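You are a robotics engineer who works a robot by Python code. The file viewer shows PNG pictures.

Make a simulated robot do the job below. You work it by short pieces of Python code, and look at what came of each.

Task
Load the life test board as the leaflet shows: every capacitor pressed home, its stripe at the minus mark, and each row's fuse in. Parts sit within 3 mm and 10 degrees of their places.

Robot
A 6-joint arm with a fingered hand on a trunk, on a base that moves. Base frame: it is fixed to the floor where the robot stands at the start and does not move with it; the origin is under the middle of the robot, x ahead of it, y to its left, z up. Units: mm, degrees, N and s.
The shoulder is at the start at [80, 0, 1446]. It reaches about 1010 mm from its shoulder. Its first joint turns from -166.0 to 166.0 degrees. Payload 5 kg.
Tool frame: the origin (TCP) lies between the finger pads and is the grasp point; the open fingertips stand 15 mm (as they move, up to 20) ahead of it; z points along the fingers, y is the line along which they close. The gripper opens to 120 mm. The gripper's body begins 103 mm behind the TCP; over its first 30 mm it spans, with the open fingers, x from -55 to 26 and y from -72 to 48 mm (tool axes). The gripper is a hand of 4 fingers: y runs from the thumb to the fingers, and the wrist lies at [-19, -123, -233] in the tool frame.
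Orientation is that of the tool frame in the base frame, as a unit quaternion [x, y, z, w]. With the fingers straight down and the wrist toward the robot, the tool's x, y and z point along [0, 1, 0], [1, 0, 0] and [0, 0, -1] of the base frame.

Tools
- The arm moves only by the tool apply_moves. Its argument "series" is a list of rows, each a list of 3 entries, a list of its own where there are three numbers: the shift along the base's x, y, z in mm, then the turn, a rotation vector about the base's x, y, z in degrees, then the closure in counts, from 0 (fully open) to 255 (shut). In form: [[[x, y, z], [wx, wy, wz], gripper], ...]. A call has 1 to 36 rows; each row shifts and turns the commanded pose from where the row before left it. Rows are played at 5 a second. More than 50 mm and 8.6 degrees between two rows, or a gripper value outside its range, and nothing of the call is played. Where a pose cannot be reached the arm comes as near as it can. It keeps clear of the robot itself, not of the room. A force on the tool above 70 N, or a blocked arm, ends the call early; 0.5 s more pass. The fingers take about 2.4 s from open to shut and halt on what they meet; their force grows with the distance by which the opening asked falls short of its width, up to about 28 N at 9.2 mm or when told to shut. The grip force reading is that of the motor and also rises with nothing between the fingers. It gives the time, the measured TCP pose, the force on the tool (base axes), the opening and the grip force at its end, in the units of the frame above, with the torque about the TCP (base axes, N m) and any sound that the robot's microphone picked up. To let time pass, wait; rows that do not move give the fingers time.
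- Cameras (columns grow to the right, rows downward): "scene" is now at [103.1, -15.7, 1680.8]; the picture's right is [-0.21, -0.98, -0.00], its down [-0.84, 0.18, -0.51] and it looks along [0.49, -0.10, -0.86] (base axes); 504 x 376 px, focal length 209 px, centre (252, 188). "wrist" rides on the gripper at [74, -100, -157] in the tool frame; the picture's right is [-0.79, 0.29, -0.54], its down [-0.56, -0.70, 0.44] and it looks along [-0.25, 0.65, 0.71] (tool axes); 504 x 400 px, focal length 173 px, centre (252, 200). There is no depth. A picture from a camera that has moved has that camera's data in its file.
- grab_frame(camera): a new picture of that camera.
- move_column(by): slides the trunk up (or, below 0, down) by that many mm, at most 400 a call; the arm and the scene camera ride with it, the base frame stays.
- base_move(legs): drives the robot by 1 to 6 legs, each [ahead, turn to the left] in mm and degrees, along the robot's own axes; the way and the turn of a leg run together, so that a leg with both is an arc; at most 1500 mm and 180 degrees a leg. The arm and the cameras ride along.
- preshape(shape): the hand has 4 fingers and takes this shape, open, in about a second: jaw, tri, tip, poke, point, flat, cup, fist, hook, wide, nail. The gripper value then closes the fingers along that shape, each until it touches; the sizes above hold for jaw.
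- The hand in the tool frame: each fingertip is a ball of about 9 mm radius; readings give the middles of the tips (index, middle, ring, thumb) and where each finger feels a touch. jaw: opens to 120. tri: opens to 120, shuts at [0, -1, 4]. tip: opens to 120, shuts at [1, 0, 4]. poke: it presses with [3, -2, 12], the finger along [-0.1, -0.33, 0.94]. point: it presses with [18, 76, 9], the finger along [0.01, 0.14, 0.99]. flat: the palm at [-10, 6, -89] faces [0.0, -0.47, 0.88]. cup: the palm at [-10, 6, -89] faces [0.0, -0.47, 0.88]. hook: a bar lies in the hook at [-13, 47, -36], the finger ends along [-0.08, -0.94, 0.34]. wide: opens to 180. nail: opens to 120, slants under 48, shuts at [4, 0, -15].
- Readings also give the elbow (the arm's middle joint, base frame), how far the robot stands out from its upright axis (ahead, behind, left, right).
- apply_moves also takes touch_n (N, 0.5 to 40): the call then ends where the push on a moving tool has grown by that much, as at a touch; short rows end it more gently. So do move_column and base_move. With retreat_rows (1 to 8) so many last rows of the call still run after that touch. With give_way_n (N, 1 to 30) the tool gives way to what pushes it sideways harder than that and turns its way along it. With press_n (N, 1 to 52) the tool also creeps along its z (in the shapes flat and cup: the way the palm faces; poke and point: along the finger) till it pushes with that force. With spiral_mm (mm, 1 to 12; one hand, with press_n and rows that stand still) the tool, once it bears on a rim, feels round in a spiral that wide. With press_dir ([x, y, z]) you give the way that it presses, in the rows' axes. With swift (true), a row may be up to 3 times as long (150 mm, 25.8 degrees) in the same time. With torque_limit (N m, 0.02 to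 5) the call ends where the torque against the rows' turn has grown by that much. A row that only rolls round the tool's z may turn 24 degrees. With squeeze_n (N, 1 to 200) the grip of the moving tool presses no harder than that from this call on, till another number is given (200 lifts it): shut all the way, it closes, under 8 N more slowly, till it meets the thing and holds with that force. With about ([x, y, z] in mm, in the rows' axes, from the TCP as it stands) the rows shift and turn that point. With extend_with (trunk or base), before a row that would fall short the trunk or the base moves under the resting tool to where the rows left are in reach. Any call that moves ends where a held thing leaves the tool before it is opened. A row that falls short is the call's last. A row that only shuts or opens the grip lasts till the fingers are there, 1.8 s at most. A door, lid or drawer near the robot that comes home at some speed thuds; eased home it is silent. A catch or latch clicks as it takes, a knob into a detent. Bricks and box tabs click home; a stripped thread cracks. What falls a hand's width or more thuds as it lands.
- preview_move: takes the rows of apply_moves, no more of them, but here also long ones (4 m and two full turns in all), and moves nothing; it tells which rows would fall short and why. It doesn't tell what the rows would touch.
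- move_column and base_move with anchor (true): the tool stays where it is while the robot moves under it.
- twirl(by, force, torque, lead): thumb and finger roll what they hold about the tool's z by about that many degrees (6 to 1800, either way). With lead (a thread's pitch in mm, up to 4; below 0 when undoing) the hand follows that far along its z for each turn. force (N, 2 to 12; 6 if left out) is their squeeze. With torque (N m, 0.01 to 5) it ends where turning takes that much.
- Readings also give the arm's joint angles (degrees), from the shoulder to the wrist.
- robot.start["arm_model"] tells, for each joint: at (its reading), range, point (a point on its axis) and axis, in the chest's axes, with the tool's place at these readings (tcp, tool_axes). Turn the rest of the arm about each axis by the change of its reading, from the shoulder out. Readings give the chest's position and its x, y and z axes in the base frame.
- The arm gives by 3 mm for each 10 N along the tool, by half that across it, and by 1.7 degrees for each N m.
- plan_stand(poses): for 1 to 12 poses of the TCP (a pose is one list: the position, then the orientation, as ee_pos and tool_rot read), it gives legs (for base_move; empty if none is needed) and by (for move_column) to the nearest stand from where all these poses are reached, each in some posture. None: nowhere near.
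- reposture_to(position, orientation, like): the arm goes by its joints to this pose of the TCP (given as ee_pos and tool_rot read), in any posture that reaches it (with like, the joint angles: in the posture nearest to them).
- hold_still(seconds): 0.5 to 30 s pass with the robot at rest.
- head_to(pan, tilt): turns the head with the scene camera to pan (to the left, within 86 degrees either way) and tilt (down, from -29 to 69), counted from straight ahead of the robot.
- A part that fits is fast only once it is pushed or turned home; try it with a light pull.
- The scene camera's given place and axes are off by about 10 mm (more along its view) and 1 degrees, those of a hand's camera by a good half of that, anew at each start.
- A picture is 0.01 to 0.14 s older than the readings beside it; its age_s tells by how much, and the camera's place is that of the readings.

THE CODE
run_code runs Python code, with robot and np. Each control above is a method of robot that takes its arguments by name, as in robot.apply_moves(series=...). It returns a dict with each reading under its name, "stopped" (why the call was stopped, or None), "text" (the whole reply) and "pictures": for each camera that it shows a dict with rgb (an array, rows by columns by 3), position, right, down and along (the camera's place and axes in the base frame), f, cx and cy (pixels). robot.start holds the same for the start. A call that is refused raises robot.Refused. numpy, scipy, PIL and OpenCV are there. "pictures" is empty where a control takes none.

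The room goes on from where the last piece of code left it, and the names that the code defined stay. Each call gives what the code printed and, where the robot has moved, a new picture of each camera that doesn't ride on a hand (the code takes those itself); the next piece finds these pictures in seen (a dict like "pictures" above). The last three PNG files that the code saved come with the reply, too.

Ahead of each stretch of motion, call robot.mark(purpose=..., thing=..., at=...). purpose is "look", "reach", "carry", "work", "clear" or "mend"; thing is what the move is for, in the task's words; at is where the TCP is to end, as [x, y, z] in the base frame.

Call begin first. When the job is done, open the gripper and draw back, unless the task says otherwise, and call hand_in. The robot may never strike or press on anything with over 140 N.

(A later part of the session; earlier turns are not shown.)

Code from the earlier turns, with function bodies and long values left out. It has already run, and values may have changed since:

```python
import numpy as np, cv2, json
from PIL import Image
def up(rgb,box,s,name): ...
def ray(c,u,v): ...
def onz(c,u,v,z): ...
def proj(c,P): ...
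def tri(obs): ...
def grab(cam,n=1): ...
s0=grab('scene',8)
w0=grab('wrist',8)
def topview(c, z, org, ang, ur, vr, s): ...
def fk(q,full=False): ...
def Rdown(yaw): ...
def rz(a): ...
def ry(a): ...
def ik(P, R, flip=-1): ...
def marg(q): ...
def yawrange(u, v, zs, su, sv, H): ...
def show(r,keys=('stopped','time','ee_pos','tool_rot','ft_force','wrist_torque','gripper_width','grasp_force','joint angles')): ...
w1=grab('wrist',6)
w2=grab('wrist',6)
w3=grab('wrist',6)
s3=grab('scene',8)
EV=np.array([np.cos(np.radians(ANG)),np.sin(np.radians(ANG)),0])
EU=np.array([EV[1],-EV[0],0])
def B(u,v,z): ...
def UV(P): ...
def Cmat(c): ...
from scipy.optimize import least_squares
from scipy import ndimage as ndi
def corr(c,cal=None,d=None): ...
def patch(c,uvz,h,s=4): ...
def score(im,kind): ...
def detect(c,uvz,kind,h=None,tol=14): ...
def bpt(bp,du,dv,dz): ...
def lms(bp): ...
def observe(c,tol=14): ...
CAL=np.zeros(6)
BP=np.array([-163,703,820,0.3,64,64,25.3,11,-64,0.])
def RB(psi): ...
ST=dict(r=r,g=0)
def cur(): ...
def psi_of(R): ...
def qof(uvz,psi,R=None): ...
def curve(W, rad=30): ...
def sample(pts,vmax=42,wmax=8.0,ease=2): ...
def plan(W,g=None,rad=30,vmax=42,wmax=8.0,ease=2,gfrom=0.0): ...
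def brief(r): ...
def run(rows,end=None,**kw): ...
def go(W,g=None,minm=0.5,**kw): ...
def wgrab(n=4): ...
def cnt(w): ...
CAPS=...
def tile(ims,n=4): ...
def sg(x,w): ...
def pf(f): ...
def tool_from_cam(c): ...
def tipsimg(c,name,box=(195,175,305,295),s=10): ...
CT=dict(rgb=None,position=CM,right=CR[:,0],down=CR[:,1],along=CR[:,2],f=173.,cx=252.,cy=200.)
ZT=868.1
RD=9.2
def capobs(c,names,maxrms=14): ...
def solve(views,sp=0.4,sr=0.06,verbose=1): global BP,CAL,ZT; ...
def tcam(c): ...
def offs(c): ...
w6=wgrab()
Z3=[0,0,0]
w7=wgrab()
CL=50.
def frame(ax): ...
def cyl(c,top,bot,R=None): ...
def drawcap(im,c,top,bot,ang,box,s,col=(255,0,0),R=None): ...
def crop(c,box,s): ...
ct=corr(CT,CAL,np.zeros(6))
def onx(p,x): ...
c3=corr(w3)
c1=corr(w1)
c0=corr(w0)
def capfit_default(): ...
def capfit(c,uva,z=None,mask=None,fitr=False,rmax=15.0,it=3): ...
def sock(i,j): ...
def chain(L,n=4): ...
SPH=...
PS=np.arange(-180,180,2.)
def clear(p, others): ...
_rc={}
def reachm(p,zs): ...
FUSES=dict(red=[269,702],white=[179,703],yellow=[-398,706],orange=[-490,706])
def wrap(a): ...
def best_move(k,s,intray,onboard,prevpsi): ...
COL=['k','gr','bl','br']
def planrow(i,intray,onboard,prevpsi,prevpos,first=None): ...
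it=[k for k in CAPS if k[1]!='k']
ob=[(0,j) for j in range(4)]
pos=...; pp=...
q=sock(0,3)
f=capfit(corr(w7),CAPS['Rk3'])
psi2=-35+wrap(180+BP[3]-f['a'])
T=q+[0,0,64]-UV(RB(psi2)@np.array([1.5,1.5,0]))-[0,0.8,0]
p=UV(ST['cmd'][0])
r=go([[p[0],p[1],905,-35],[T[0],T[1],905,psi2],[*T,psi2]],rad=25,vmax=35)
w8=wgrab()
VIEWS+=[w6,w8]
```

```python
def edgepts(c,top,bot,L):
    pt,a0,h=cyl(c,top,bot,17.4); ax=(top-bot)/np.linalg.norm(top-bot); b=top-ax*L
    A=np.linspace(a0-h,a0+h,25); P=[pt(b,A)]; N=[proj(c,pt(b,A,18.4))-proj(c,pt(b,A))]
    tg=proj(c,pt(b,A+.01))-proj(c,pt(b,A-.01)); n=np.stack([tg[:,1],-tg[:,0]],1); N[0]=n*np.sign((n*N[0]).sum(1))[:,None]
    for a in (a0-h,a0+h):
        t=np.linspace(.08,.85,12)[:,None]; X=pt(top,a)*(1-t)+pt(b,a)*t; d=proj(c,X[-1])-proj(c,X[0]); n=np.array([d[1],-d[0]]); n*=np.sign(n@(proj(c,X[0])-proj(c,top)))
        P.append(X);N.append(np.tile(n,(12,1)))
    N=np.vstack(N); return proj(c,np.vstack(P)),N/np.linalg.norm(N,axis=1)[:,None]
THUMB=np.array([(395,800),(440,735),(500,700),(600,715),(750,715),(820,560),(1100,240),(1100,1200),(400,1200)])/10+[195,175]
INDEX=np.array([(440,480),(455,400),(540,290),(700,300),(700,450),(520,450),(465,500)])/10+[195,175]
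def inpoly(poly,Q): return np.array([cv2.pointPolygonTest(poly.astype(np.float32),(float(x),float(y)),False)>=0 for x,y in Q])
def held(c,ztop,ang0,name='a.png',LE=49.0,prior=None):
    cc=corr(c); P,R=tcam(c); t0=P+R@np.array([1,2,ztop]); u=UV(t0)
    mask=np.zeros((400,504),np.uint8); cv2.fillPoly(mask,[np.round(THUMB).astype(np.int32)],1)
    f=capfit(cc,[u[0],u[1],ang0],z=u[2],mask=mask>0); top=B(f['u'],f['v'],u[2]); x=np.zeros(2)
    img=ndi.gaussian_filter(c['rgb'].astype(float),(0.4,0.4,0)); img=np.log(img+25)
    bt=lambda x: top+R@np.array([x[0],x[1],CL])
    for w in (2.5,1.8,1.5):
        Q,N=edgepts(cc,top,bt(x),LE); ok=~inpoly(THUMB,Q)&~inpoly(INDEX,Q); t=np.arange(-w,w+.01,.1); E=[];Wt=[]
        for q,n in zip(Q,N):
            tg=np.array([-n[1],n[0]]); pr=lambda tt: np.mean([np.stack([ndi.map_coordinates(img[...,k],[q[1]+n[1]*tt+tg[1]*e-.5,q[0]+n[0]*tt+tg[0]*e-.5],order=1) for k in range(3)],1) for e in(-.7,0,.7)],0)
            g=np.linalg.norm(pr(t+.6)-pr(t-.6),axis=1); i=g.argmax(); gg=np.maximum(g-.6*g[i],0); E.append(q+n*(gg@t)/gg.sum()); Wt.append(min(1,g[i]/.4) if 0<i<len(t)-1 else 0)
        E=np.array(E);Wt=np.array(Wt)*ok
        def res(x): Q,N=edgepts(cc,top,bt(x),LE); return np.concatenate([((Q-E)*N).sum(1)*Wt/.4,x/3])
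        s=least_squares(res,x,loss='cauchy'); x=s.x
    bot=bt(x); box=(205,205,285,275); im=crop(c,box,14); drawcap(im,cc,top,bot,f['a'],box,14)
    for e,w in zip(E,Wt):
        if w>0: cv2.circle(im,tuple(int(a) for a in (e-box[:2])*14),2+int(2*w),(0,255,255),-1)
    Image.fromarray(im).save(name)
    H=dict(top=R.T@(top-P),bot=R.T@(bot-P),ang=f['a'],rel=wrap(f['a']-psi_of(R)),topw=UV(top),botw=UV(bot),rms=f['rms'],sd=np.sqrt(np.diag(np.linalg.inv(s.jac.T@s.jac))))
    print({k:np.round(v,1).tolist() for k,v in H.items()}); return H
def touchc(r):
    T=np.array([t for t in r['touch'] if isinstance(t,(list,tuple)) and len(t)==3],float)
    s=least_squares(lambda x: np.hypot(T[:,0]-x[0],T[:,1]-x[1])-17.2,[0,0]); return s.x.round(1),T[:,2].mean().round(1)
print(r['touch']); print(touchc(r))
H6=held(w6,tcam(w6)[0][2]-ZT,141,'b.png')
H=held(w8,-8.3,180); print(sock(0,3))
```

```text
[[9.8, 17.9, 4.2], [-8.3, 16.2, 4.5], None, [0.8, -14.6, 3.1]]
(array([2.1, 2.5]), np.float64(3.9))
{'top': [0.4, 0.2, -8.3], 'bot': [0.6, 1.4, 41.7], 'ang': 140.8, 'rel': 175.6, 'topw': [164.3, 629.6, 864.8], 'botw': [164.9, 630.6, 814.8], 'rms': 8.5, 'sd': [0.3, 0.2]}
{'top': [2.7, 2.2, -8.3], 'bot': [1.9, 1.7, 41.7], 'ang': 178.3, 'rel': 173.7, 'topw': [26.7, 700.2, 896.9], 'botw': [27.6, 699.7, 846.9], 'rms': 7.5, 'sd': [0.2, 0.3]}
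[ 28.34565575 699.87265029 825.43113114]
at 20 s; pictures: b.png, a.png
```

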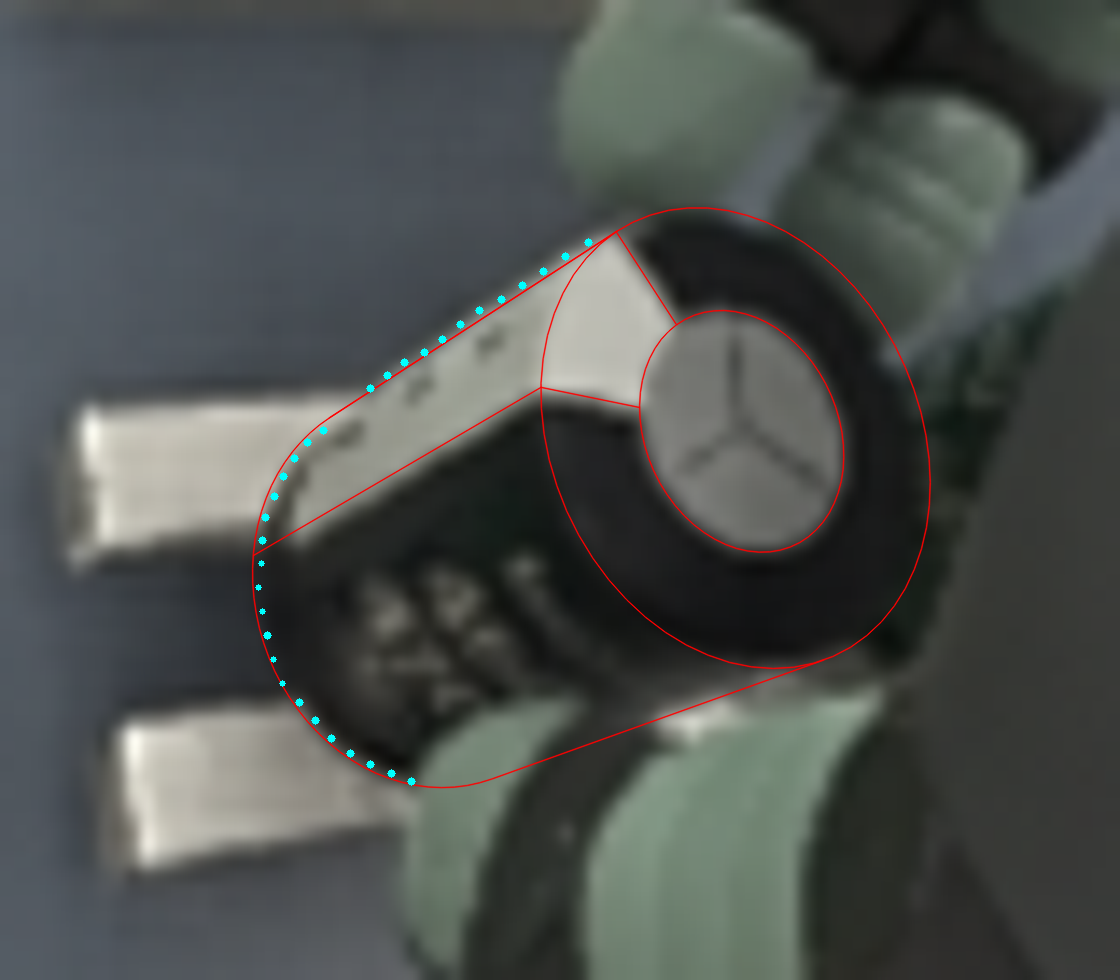

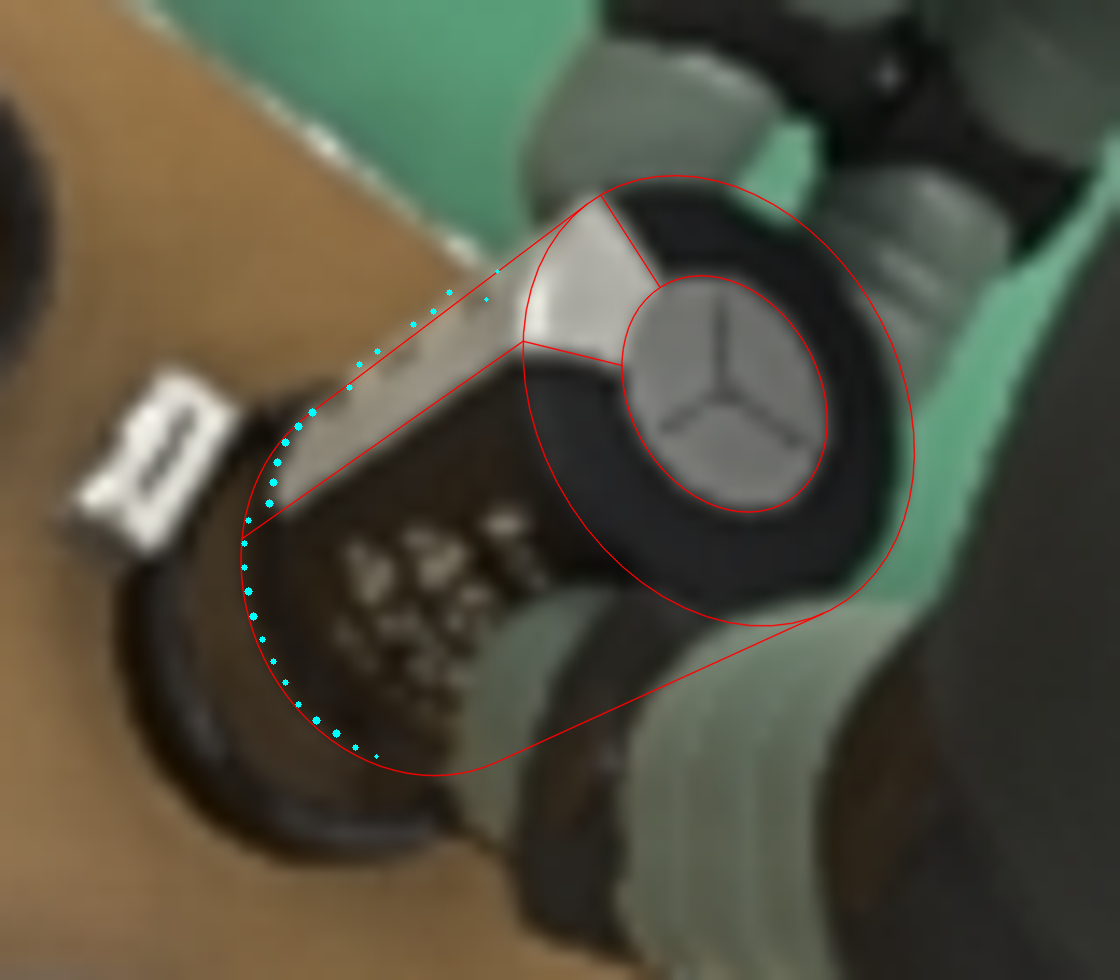

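```python
p=UV(ST['cmd'][0]); ps=psi_of(ST['cmd'][1])
robot.mark(purpose='carry',thing='black capacitor',at=B(p[0]+.6,p[1]+.7,867).round().tolist())
r=go([[p[0]+.6,p[1]+.7,p[2]-6,ps+1.2],[p[0]+.6,p[1]+.7,p[2]-23,ps+1.2]],vmax=3,rad=2,ease=0,touch_n=5); print(r['text'])
w9=wgrab(); H=held(w9,-8.3,180)
```

```text
t 22.0 uvz [ 28.8 700.5 871.5] psi 5.8 tilt [ 0.  -0.2] F [0.3 0.7 0.6] w 25.2 gf 24.4 stop stopped in row 8: the force on the tool changed by as much as was asked; the commanded pose now lies on the row's line, as far along as the tool got ['touch: [[9.2, 17.3, 4.2], [-7.5, 16.5, 5.0], -, [1.4, -14.8, 3.9]]', "joints allow a turn about the tool's z of: [170.0, -110.0]", "stopped in row 8: the force on the tool changed by as much as was asked; the commanded pose now lies on the row's line, as far along as the tool got"]
time: 22.0
ee_pos: [657.3, -243.8, 871.5]
tool_rot: [0.778, 0.628, -0.001, -0.001]
ft_force: [0.6, -0.5, 0.6]
wrist_torque: [-0.05, -0.02, 0.04]
gripper_width: 25.2
grasp_force: 24.4
shape: tri
fingertips: [[11.1, 22.7, 5.1], [-11.3, 19.4, 4.0], [-32.6, -5.0, -78.2], [0.1, -21.9, 3.5]]
touch: [[9.2, 17.3, 4.2], [-7.5, 16.5, 5.0], -, [1.4, -14.8, 3.9]]
joint angles: [24.1, 12.2, 0.0, 92.5, 18.0, -72.4, -30.1]
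elbow: [278.5, -12.9, 1054.4]
joints allow a turn about the tool's z of: [170.0, -110.0]
trunk travel left (down, up): [-725.0, 115.0]
robot x, y, heading: [112.4, 92.2, -17.6]
stands out: [692.0, 296.0, 338.0, 338.0]
chest position: [113.0, 94.5, 1445.9]
chest axes: [[0.9524, -0.3048, 0.0002], [0.3048, 0.9524, 0.0001], [-0.0002, 0.0, 1.0]]
head pan, tilt: [-11.9, 59.6]
stopped in row 8: the force on the tool changed by as much as was asked; the commanded pose now lies on the row's line, as far along as the tool got
{'top': [2.6, 1.9, -8.3], 'bot': [4.3, -0.2, 41.7], 'ang': 177.4, 'rel': 171.6, 'topw': [27.2, 700.9, 879.6], 'botw': [25.9, 698.6, 829.6], 'rms': 7.8, 'sd': [0.3, 0.3]}
at 22 s; pictures: scene, a.png
```

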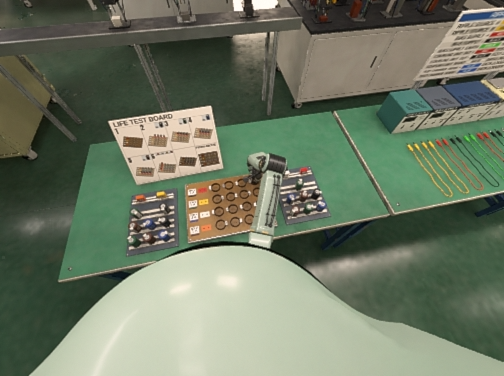

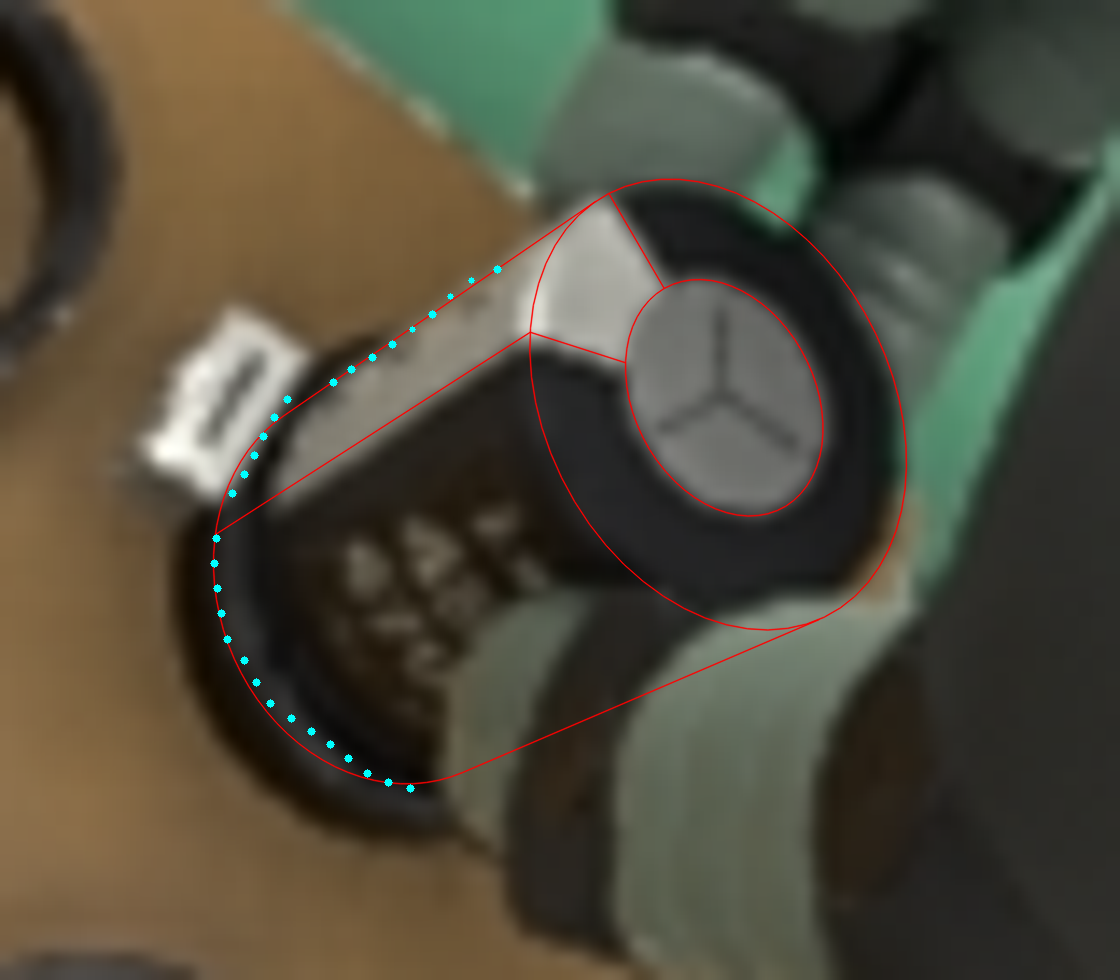

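```python
robot.mark(purpose='work',thing='black capacitor',at=B(28.8,700.5,867).round().tolist())
r=run([[Z3,Z3,255]]*5,press_n=20); print(r['text'])
w10=wgrab(); H=held(w10,-8.3,180)
```

```text
t 23.4 uvz [ 31.3 700.6 865.8] psi 5.8 tilt [0.3 0.2] F [ 1.7 -4.1 15.8] w 26.0 gf 23.4 stop None ['mean force: [-2.45, -0.96, 11.52]', 'touch: [[8.1, 17.8, 3.9], [-6.9, 14.7, 5.2], -, [1.4, -16.4, 3.2]]', "joints allow a turn about the tool's z of: [160.0, -100.0]", 'heard: snap']
time: 23.4
ee_pos: [656.6, -246.3, 865.8]
tool_rot: [0.778, 0.628, -0.001, 0.003]
ft_force: [-4.4, -0.4, 15.8]
mean force: [-2.45, -0.96, 11.52]
wrist_torque: [0.04, 0.05, 0.02]
gripper_width: 26.0
grasp_force: 23.4
shape: tri
fingertips: [[11.2, 23.3, 4.3], [-10.9, 20.6, 3.5], [-32.6, -5.0, -78.2], [-0.2, -21.9, 3.1]]
touch: [[8.1, 17.8, 3.9], [-6.9, 14.7, 5.2], -, [1.4, -16.4, 3.2]]
joint angles: [24.0, 12.1, 0.0, 91.4, 18.3, -70.9, -30.6]
elbow: [279.7, -12.2, 1054.2]
joints allow a turn about the tool's z of: [160.0, -100.0]
trunk travel left (down, up): [-725.0, 115.0]
robot x, y, heading: [112.3, 92.3, -17.7]
stands out: [692.0, 296.0, 338.0, 338.0]
chest position: [109.4, 96.2, 1445.8]
chest axes: [[0.9524, -0.3049, 0.0019], [0.3049, 0.9524, -0.0001], [-0.0018, 0.0007, 1.0]]
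head pan, tilt: [-11.9, 59.6]
heard: snap
{'top': [2.0, 1.8, -8.3], 'bot': [2.6, 5.0, 41.7], 'ang': 176.7, 'rel': 170.9, 'topw': [27.5, 701.2, 873.8], 'botw': [26.8, 704.5, 823.8], 'rms': 7.7, 'sd': [0.3, 0.4]}
at 23 s; pictures: scene, a.png
```

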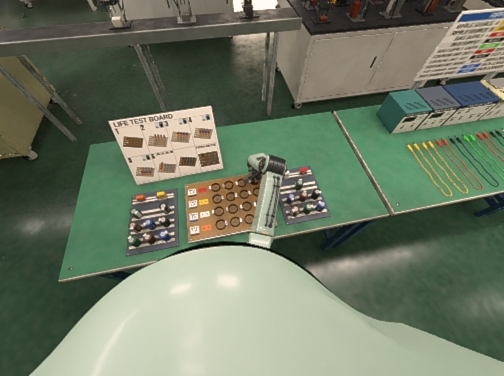

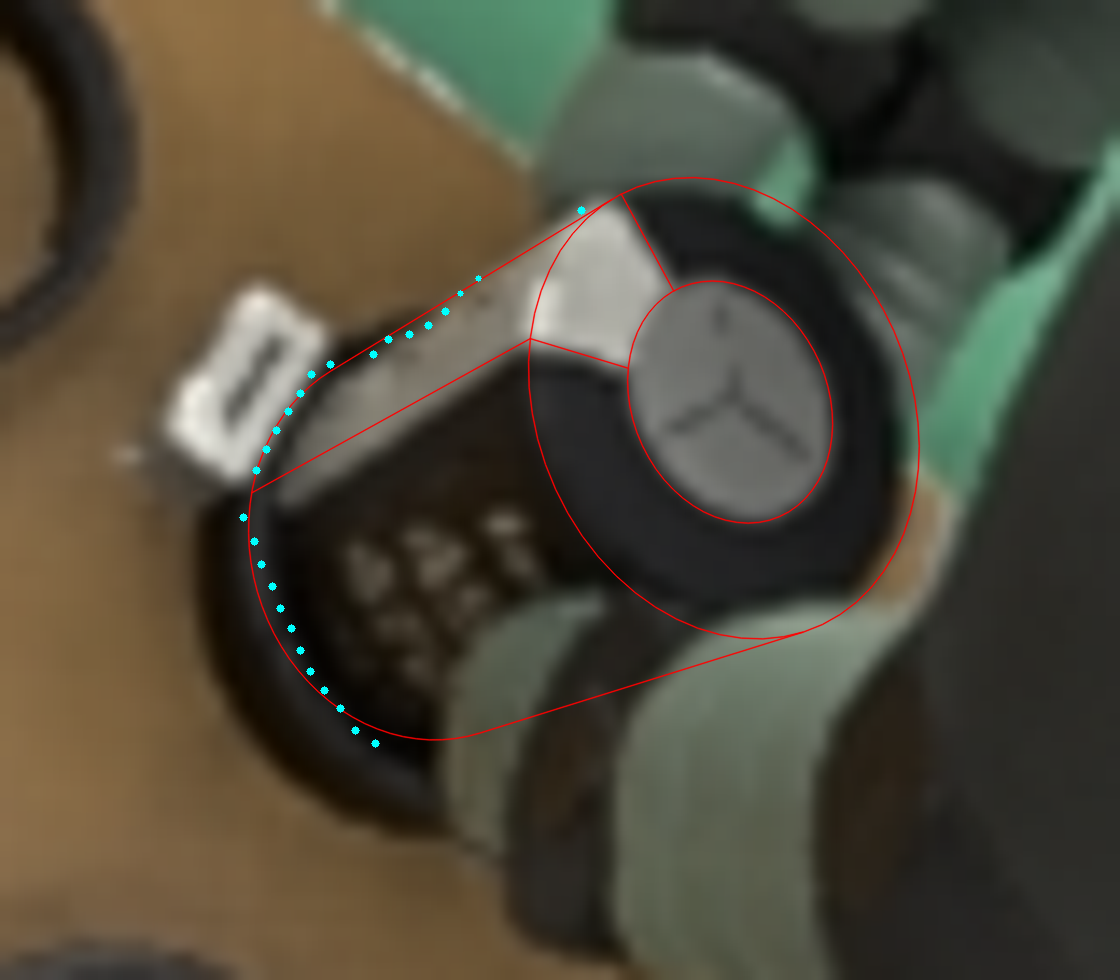

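```python
robot.mark(purpose='work',thing='black capacitor',at=B(29,700.5,868).round().tolist())
r=run([[[0,0,4],Z3,255],[[0,0,3.5],Z3,255],[Z3,Z3,255],[Z3,Z3,255]])
w11=wgrab(); P,R=tcam(w11); print(UV(P))
```

```text
t 24.3 uvz [ 31.3 700.6 866.2] psi 5.8 tilt [0.2 0. ] F [ 1.8 -1.8  6. ] w 25.5 gf 23.2 stop None ['mean force: [-2.27, -1.5, 6.36]', 'touch: [[8.5, 16.8, 4.5], [-7.1, 14.7, 5.6], -, [1.1, -15.4, 3.3]]', "joints allow a turn about the tool's z of: [170.0, -110.0]"]
[ 30.52655712 700.73385247 866.91227365]
at 24 s; pictures: scene
```

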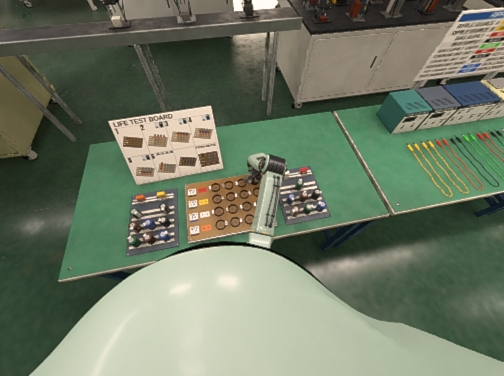

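```python
r=run([[[0,0,4],Z3,255],[[0,0,4],Z3,255],[Z3,Z3,255],[Z3,Z3,255]])
w11=wgrab(); P,R=tcam(w11); print(UV(P)); print(pf(capfit(corr(w11),[*sock(0,3)[:2],180],z=BP[2]+50)))
```

```text
t 25.2 uvz [ 29.2 700.8 867.7] psi 5.8 tilt [ 0.3 -0.2] F [ 1.3  2.9 -8.8] w 24.9 gf 24.1 stop None ['mean force: [1.11, -2.73, -8.92]', 'touch: [[8.1, 18.8, 4.2], [-7.2, 15.6, 7.1], -, [1.0, -15.3, 3.0]]', "joints allow a turn about the tool's z of: [170.0, -110.0]"]
[ 29.92442652 700.23011565 867.46936947]
{'u': 26.8, 'v': 701.2, 'a': 178.2, 'r': 9.2, 'ha': 26.5, 'rms': 8.2, 'n': 510, 'px': [256.3, 233.6]}
at 25 s; pictures: scene
```

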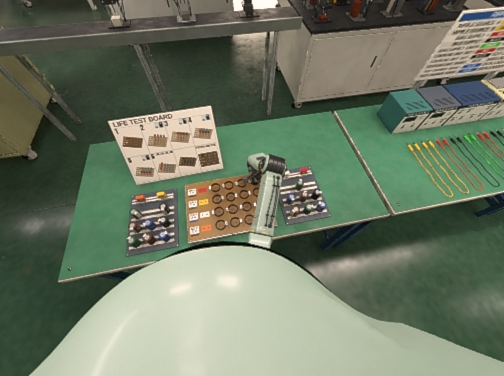

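```python
INTRAY=[k for k in CAPS if k!='Rk3']; ONB=[(0,3)]
GC=np.array([1.2,1.4,0]); GOPEN=cnt(36); GZ=-5.5
def release():
    p=UV(cur()[0]); robot.mark(purpose='clear',thing=ST.get('thing','capacitor'),at=B(p[0],p[1],p[2]+25).round().tolist())
    return run([[Z3,Z3,GOPEN]])
NAMES=dict(k='black capacitor',gr='green capacitor',bl='blue capacitor',br='brown capacitor')
def approach(k,psi,zt=905):
    ST['thing']=NAMES[k[1:-1]]; p=UV((ST.get('cmd') or cur())[0]); p0=psi_of((ST.get('cmd') or cur())[1])
    T=np.array([*CAPS[k][:2],ZT+22])-UV(RB(psi)@GC)
    robot.mark(purpose='reach',thing=ST['thing'],at=B(T[0],T[1],ZT+GZ).round().tolist())
    W=[[p[0],p[1],p[2]+22,p0],[p[0],p[1],zt+8,p0],[T[0],T[1],zt,psi],[*T,psi]]
    r=go(W,GOPEN,rad=20)
    return look_pick(k)
MASKH=np.zeros((400,504),np.uint8); cv2.fillPoly(MASKH,[np.round(THUMB+[-1,1.5]).astype(np.int32)],1); MASKH=MASKH>0
def look_pick(k):
    c=wgrab(); n=observe(c,5); f=capfit(corr(c),CAPS[k],mask=MASKH); print('lm',n,k,np.round(CAPS[k],1),pf(f))
    box=(175,150,355,330); im=crop(c,box,6); top=B(f['u'],f['v'],ZT); drawcap(im,corr(c),top,top-[0,0,CL],f['a'],box,6); Image.fromarray(im).save('p.png')
    ST['c']=c; ST['f']=f; P,R=tcam(c); print('cam tool',UV(P).round(1),round(psi_of(R),1)); return c,f
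ST['thing']='black capacitor'
r=release()
c,f=approach('Rk2',-120)
```

```text
t 27.6 uvz [ 29.3 700.7 867.3] psi 5.8 tilt [0.2 0.1] F [-0.3  0.2 -0.4] w 38.0 gf 0.1 stop None ['mean force: [0.46, -0.7, 0.24]', "joints allow a turn about the tool's z of: [170.0, -110.0]"]
t 31.9 uvz [279.3 566.9 891.5] psi -119.9 tilt [-0.2  0.4] F [-0.9 -0.7  0. ] w 38.0 gf 0.1 stop None ["joints allow a turn about the tool's z of: [70.0, -210.0]"]
lm 0 Rk2 [283.1 567.  -23.3] {'u': 283.6, 'v': 567.8, 'a': -25.9, 'r': 9.2, 'ha': 26.5, 'rms': 12.3, 'n': 331, 'px': [241.9, 241.8]}
cam tool [280.1 568.2 891.5] -119.9
at 32 s; pictures: scene, p.png
```

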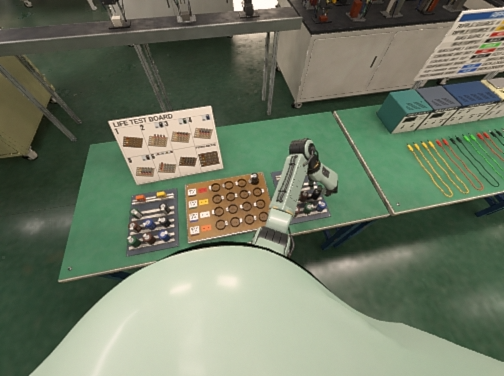

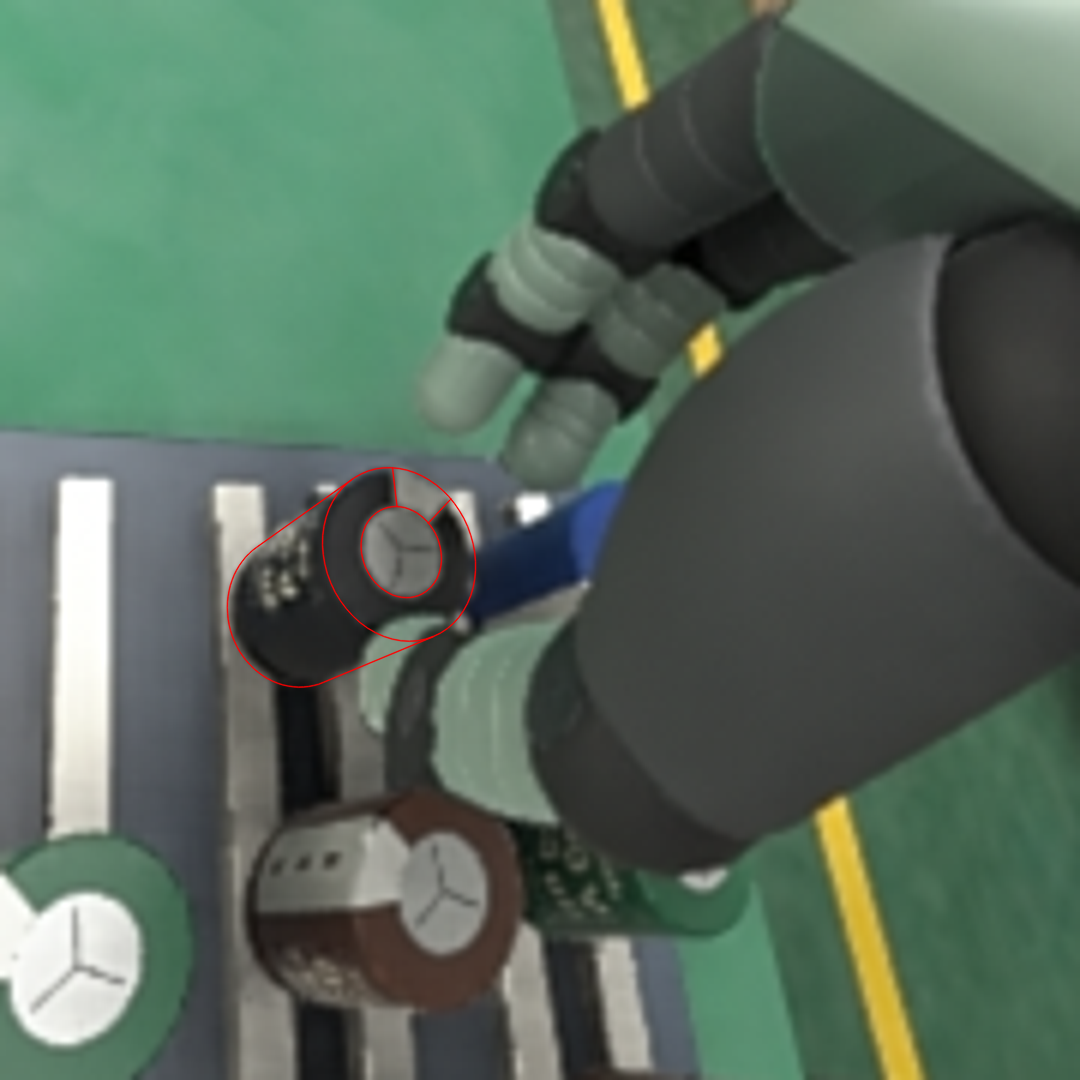

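```python
def setcam(c): ST['cmd']=tcam(c)
def grasp(k,psi=None):
    c,f=ST['c'],ST['f']; setcam(c); p=UV(ST['cmd'][0]); psi=psi_of(ST['cmd'][1]) if psi is None else psi
    T=np.array([f['u'],f['v'],ZT+GZ])-UV(RB(psi)@GC)
    r=go([[T[0],T[1],max(T[2]+16,min(p[2]-4,T[2]+20)),psi],[*T,psi]],vmax=5,rad=4,ease=0,touch_n=4)
    if r['stopped']: return False
    ST['ztop']=-(ZT-(p[2]+r['ee_pos'][2]-c['r']['ee_pos'][2])); ST['ang']=f['a']; ST['psi1']=psi
    r=run([[Z3,Z3,255]],ST['cmd'],squeeze_n=24); print(touchc(r),'ztop',ST['ztop']); return True
def carry(k,s,psi2nom,zt=None):
    q=sock(*s); p=UV(ST['cmd'][0]); psi1=psi_of(ST['cmd'][1]); tgt=(0 if s[0]%2 else 180)+BP[3]
    psi2=psi2nom+wrap(psi1+tgt-ST['ang']+1.5-psi2nom); zb=ST['ztop']+CL
    T=np.array([q[0],q[1],BP[2]+21+zb])-UV(RB(psi2)@np.array([2,1.5,0])); zt=zt or BP[2]+50+16+zb
    robot.mark(purpose='carry',thing=ST['thing'],at=B(T[0],T[1],BP[2]+zb).round().tolist())
    W=[[p[0],p[1],zt,psi1],[T[0],T[1],zt,psi2],[*T,psi2]]
    rows,end,S,m=plan(W,rad=18,wmax=8.4); print('rows',len(rows),'margin',round(m,1),'psi2',round(psi2,1)); assert m>0.5
    if len(rows)>36:
        h=len(rows)//2; r=run(rows[:h]); assert not r['stopped']; rows=rows[h:]
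    r=run(rows,end); INTRAY.remove(k)
    return look_place(s)
def look_place(s):
    c=wgrab(); n=observe(c,4); tgt=(0 if s[0]%2 else 180)+BP[3]
    if n>=3: viewfit(c)
    H=held(c,ST['ztop'],tgt); print('lm',n,'d',c['d'].round(2),'sock',sock(*s).round(1),'touch',touchc(ST['r'])); ST['c']=c; ST['H']=H
    return c,H
def viewfit(c):
    L=lms(BP); ks=list(c['obs']); X=np.array([B(*L[k][0]) for k in ks]); Y=np.array([c['obs'][k] for k in ks])
    s=least_squares(lambda d: np.concatenate([((proj(corr(c,CAL,d),X)-Y)/.25).ravel(),d/np.array([.5]*3+[.07]*3)]),np.zeros(6),loss='soft_l1',f_scale=2); c['d']=s.x
if grasp('Rk2'):
    c,H=carry('Rk2',(0,1),83)
```

```text
t 33.7 uvz [281.  566.8 859.9] psi -119.8 tilt [ 0.3 -0.3] F [-0.1 -1.1  0.8] w 38.0 gf 0.0 stop None ["joints allow a turn about the tool's z of: [60.0, -190.0]"]
t 35.0 uvz [281.  566.7 859.8] psi -119.8 tilt [ 0.3 -0.1] F [ 0.  -0.7 -1.1] w 26.4 gf 16.9 stop None ['mean force: [-0.03, 0.05, 0.12]', 'touch: [[9.9, 14.9, 4.8], [-7.5, 14.9, 4.6], -, [-0.2, -17.4, 3.0]]', "joints allow a turn about the tool's z of: [60.0, -190.0]"]
(array([ 1.2, -0.1]), np.float64(4.1)) ztop -4.880953261632158
rows 29 margin 6.4 psi2 86.8
t 41.3 uvz [-92.8 701.1 890.2] psi 86.6 tilt [-0.4  0.1] F [ 0.5 -0.2 -1.8] w 25.0 gf 23.9 stop None ['touch: [[9.8, 16.4, 4.8], [-8.0, 15.6, 3.5], -, [1.2, -16.7, 3.0]]', "joints allow a turn about the tool's z of: [200.0, -50.0]"]
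{'top': [0.9, 1.2, -4.9], 'bot': [3.3, -2.1, 45.1], 'ang': -178.5, 'rel': 95.0, 'topw': [-93.4, 698.9, 894.4], 'botw': [-90.5, 696.3, 844.4], 'rms': 6.9, 'sd': [0.2, 0.3]}
lm 14 d [-1.7   1.4  -0.06  0.06  0.06 -0.02] sock [-95.5 701.2 825.4] touch (array([1.5, 1. ]), np.float64(3.8))
at 41 s; pictures: scene, a.png
```

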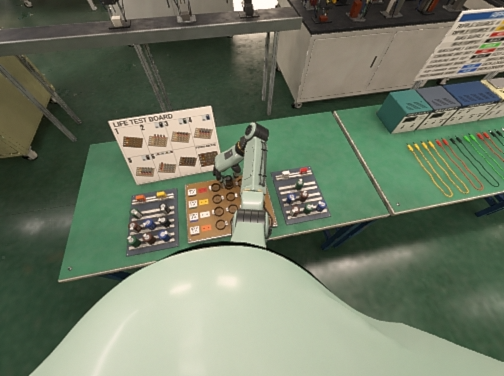

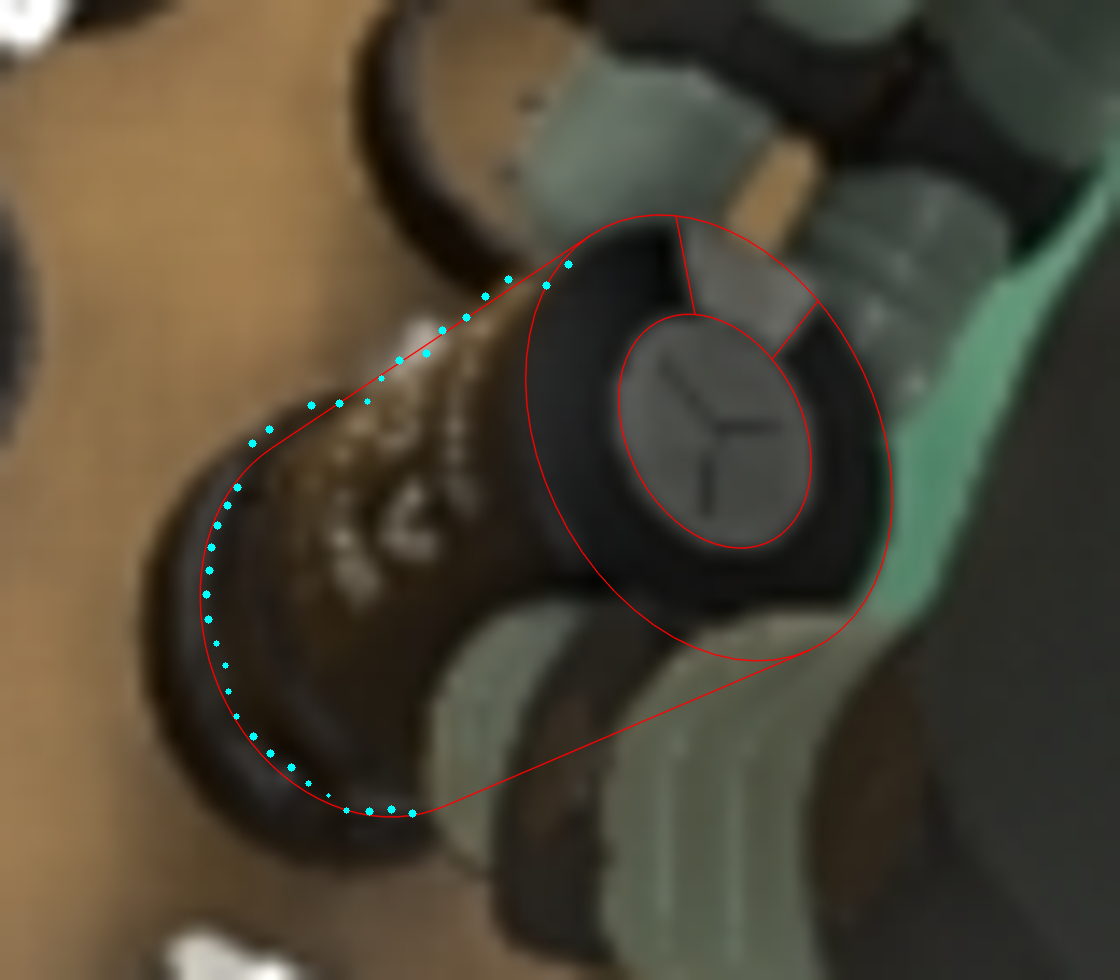

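```python
VIEWS.append(c); solve(VIEWS,verbose=2)
c8=wgrab(12); c8['d']=c['d']; c8['obs']=c['obs']
def enh(c,box=(205,205,285,275),s=14,gm=0.5):
    cc=dict(c); cc['rgb']=(255*np.clip(c['rgb']/160.,0,1)**gm).astype(np.uint8); return crop(cc,box,s)
H=held(c8,ST['ztop'],180)
P,R=tcam(c8); im=enh(c8); top=P+R@H['top']; drawcap(im,corr(c8),top,top+R@[0,0,49],H['ang'],(205,205,285,275),14); Image.fromarray(im).save('a.png'); Image.fromarray(enh(c8)).save('b.png'); print(sock(0,1))
```

```text
BP [-157.43  703.04  824.96   -0.71   61.94   61.88   24.5    10.97  -61.79    0.  ] sd [0.46 0.49 1.32 0.07] ZT 864.5
CAL [-0.38 -1.16  9.06 -0.21  0.06  0.75] sd [0.66 0.6  0.93 0.07 0.07 0.07]
22 0.21 [ 0.09  0.12  0.18  0.02 -0.06  0.01]
20 0.08 [ 0.13 -0.03 -0.03 -0.   -0.02  0.03]
20 0.1 [ 0.24 -0.47 -0.35 -0.1  -0.03 -0.02]
24 0.23 [-0.41 -0.21 -0.03  0.01  0.07  0.01]
9 0.07 [-0.19  0.4   0.19  0.03  0.02 -0.  ]
2 0.14 [ 0.29 -0.18  0.43 -0.01 -0.04  0.  ]
11 0.08 [ 0.47 -0.15 -0.29 -0.03 -0.02 -0.01]
14 0.11 [-0.82  0.6  -0.08  0.04  0.06 -0.01]
{'top': [1.2, 1.5, -4.9], 'bot': [3.6, -1.7, 45.1], 'ang': -178.6, 'rel': 95.0, 'topw': [-93.2, 699.7, 894.4], 'botw': [-90.4, 697.1, 844.4], 'rms': 6.7, 'sd': [0.2, 0.3]}
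[-95.50395814 702.26611971 824.95570371]
at 41 s; pictures: a.png, b.png
```

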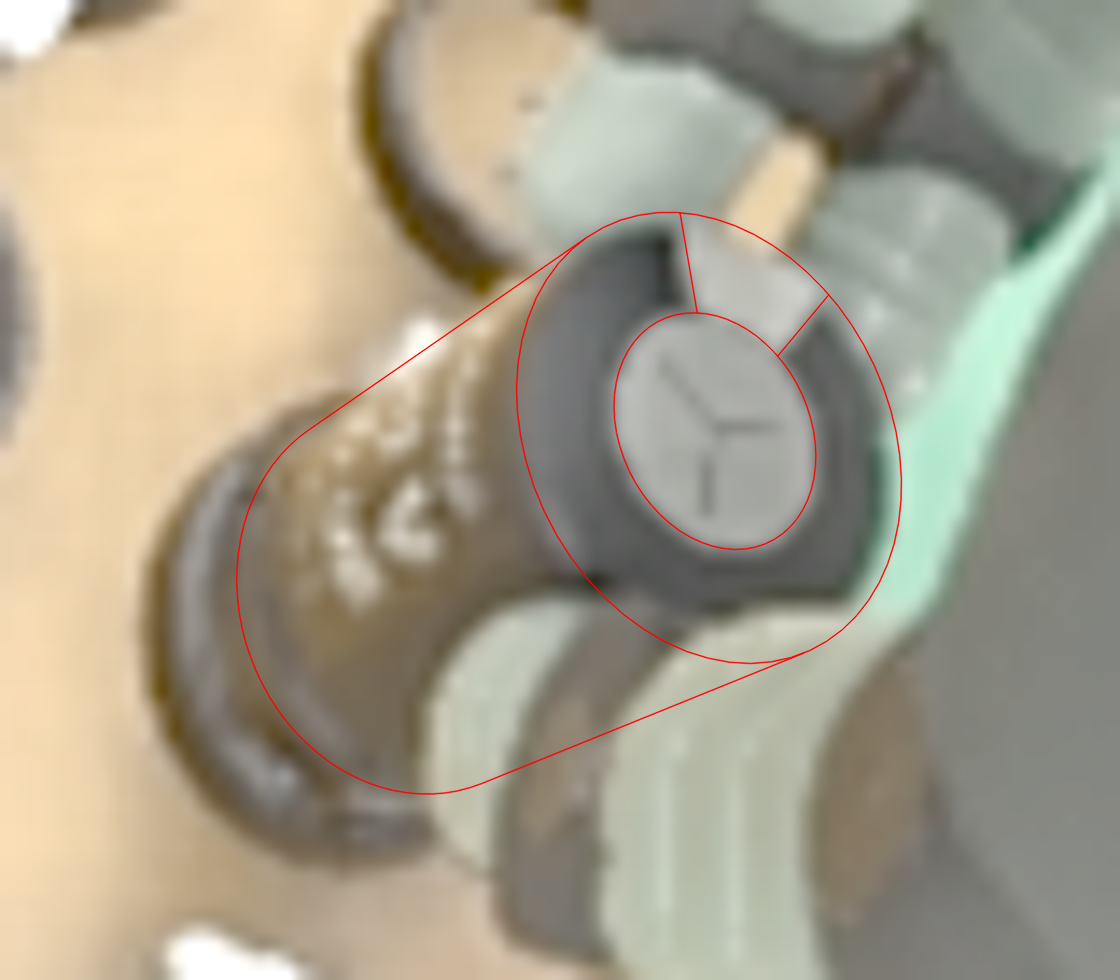

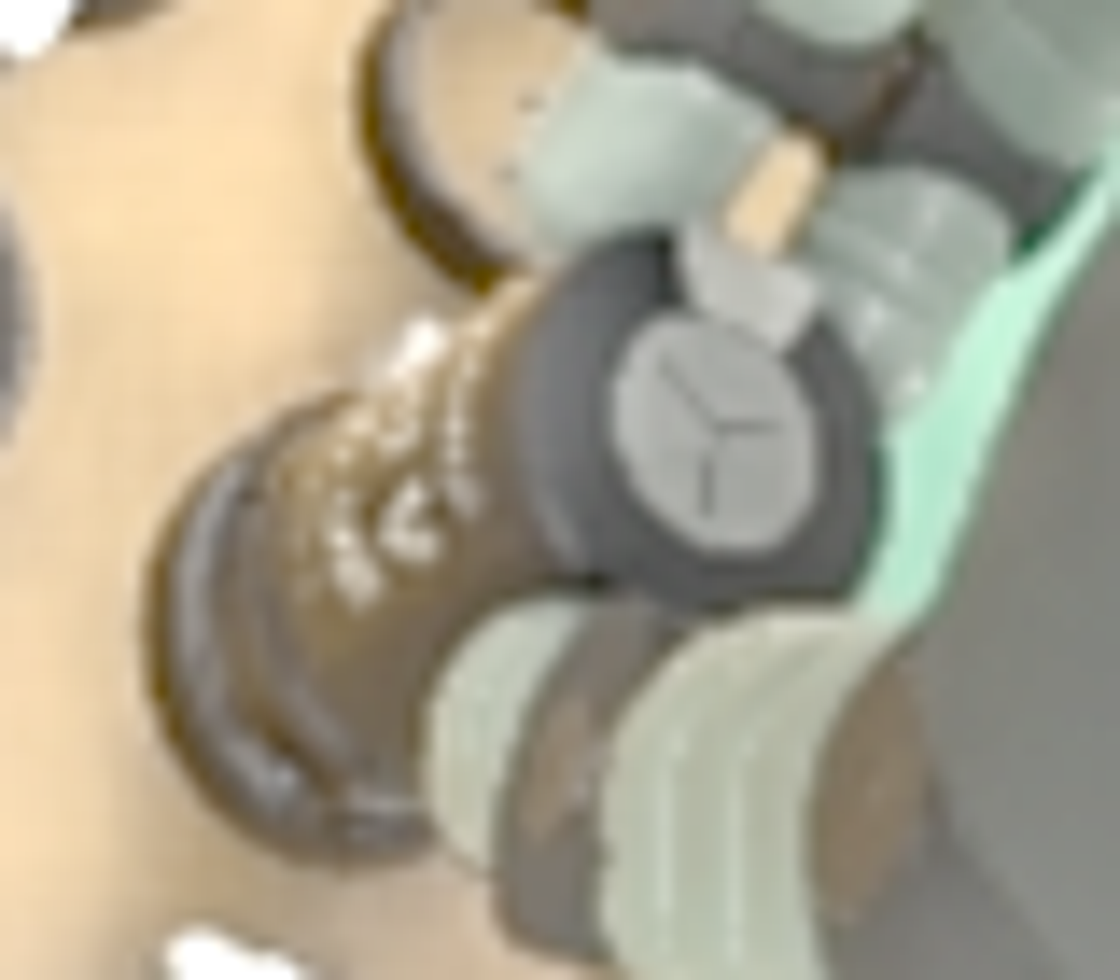

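```python
def heard(r): return [l for l in r['text'].split('\n') if l.startswith('heard')]
def insert(s,bot=None,dang=None):
    c,H=ST['c'],ST['H']; setcam(c); P,R=ST['cmd']; p=UV(P); psi=psi_of(R); q=sock(*s); tgt=(0 if s[0]%2 else 180)+BP[3]
    psi2=psi+(wrap(tgt-H['ang']) if dang is None else dang); zb=ST['ztop']+CL
    b=H['top'][:2] if bot is None else np.array(bot); T=np.array([q[0],q[1],BP[2]+zb])-UV(RB(psi2)@np.array([b[0],b[1],0]))
    print('shift',(T-p).round(1),'turn',round(psi2-psi,1)); ST['T']=T
    zc=min(p[2]-2,T[2]+16)
    r=go([[T[0],T[1],zc,psi2],[T[0],T[1],T[2]+6.5,psi2]],vmax=3,rad=1.5,ease=0,touch_n=4)
    print('foot above board',round(p[2]+r['ee_pos'][2]-c['r']['ee_pos'][2]-T[2],1))
    return not r['stopped']
def press(s,F=17):
    c=ST['c']; T=ST['T']; robot.mark(purpose='work',thing=ST['thing'],at=B(*T).round().tolist())
    r=run([[[0,0,-2.5],Z3,255]]*12,touch_n=F); h=tcam(c)[0][2]+r['ee_pos'][2]-c['r']['ee_pos'][2]-T[2]
    print('foot above board',round(h,1),heard(r)); ok=bool(heard(r)) and 'snap' in heard(r)[0]
    if ok: ONB.append(s)
    return ok
ST['c']=c8; ST['H']=H
if insert((0,1)): print(press((0,1)))
c=wgrab(); observe(c,4); viewfit(c); print(pf(capfit(corr(c),[*sock(0,1)[:2],180],z=BP[2]+50)),sock(0,1)); Image.fromarray(enh(c)).save('b.png')
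```

```text
shift [ -2.2   2.5 -19.5] turn -2.2
t 42.8 uvz [-96.2 700.3 877.6] psi 84.6 tilt [-0.4  0.1] F [ 0.   0.3 -1. ] w 24.4 gf 23.8 stop None ['touch: [[9.2, 16.4, 4.6], [-8.2, 14.6, 4.5], -, [-0.1, -17.0, 3.0]]', "joints allow a turn about the tool's z of: [200.0, -80.0]"]
foot above board 6.9
t 45.1 uvz [-95.6 703.5 869.2] psi 84.2 tilt [-0.3  0.2] F [ 0.4 -0.3  3.4] w 24.9 gf 23.8 stop stopped in row 9: the force on the tool changed by as much as was asked; the commanded pose now lies on the row's line, as far along as the tool got ['touch: [[10.4, 16.6, 5.5], [-7.7, 15.0, 3.9], -, [1.3, -16.3, 3.5]]', "joints allow a turn about the tool's z of: [210.0, -60.0]", 'heard: snap', "stopped in row 9: the force on the tool changed by as much as was asked; the commanded pose now lies on the row's line, as far along as the tool got"]
foot above board -1.5 ['heard: snap']
True
{'u': -95.6, 'v': 701.9, 'a': 178.2, 'r': 9.2, 'ha': 26.5, 'rms': 8.7, 'n': 505, 'px': [256.0, 235.4]} [-95.50395814 702.26611971 824.95570371]
at 45 s; pictures: scene, b.png
```

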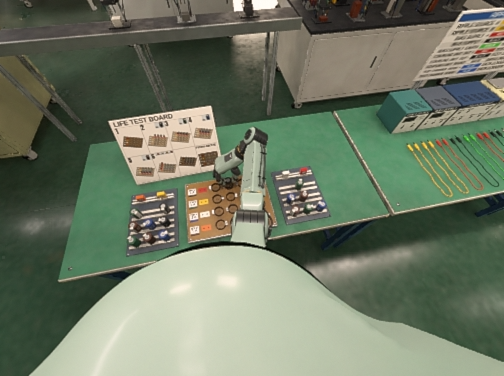

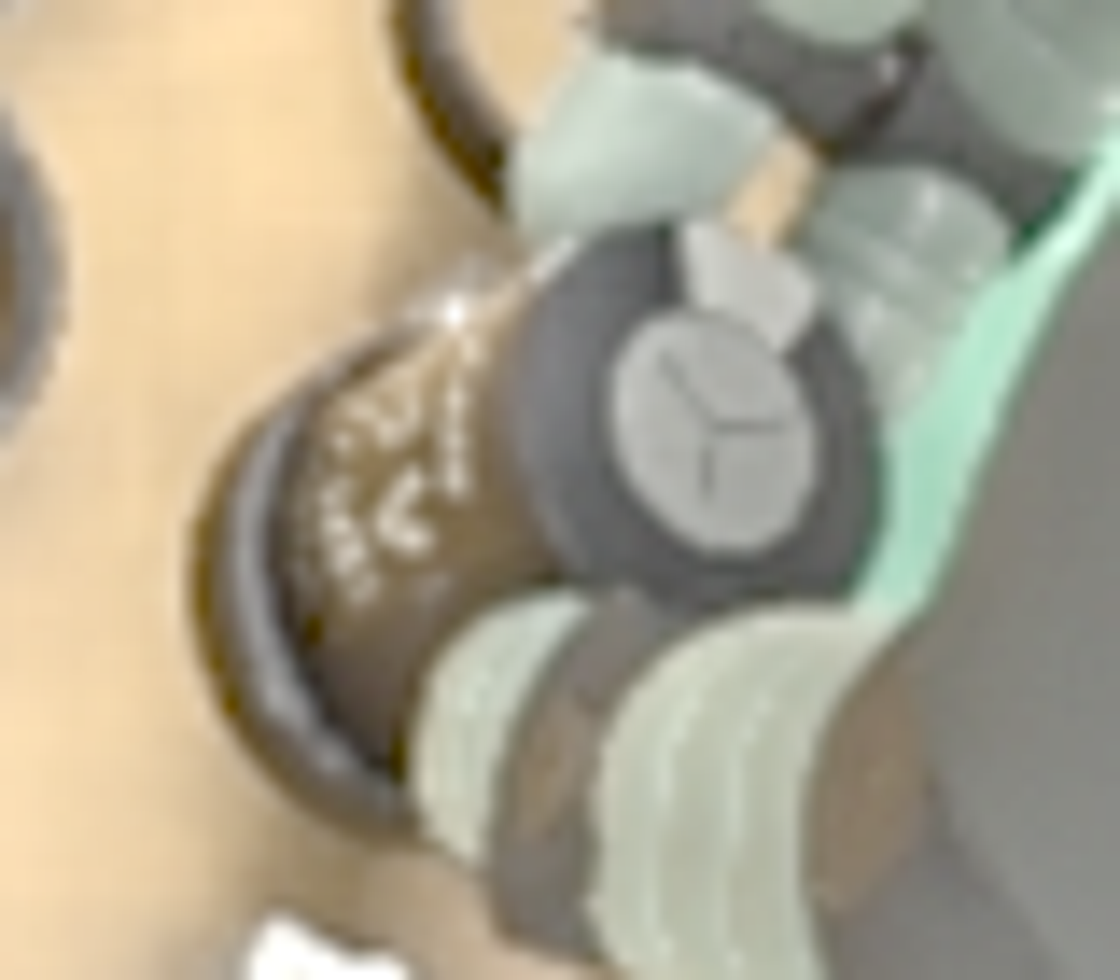

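```python
r=release()
c,f=approach('Lk3',82)
```

```text
t 47.5 uvz [-95.4 703.8 869.2] psi 84.5 tilt [-0.4  0.1] F [-0.2 -0.5  0.2] w 36.7 gf 0.1 stop None ['mean force: [-0.29, 0.3, 0.32]', "joints allow a turn about the tool's z of: [210.0, -60.0]"]
t 50.2 uvz [-384.   639.   883.9] psi 81.9 tilt [ 0.2 -0.2] F [0.1 0.9 0.5] w 36.3 gf 0.1 stop None ["joints allow a turn about the tool's z of: [160.0, -120.0]"]
lm 0 Lk3 [-385.2  636.6 -100.1] {'u': -385.3, 'v': 636.6, 'a': -97.0, 'r': 9.2, 'ha': 26.5, 'rms': 5.8, 'n': 373, 'px': [243.8, 240.5]}
cam tool [-382.7  639.1  883.6] 82.0
at 50 s; pictures: scene, p.png
```

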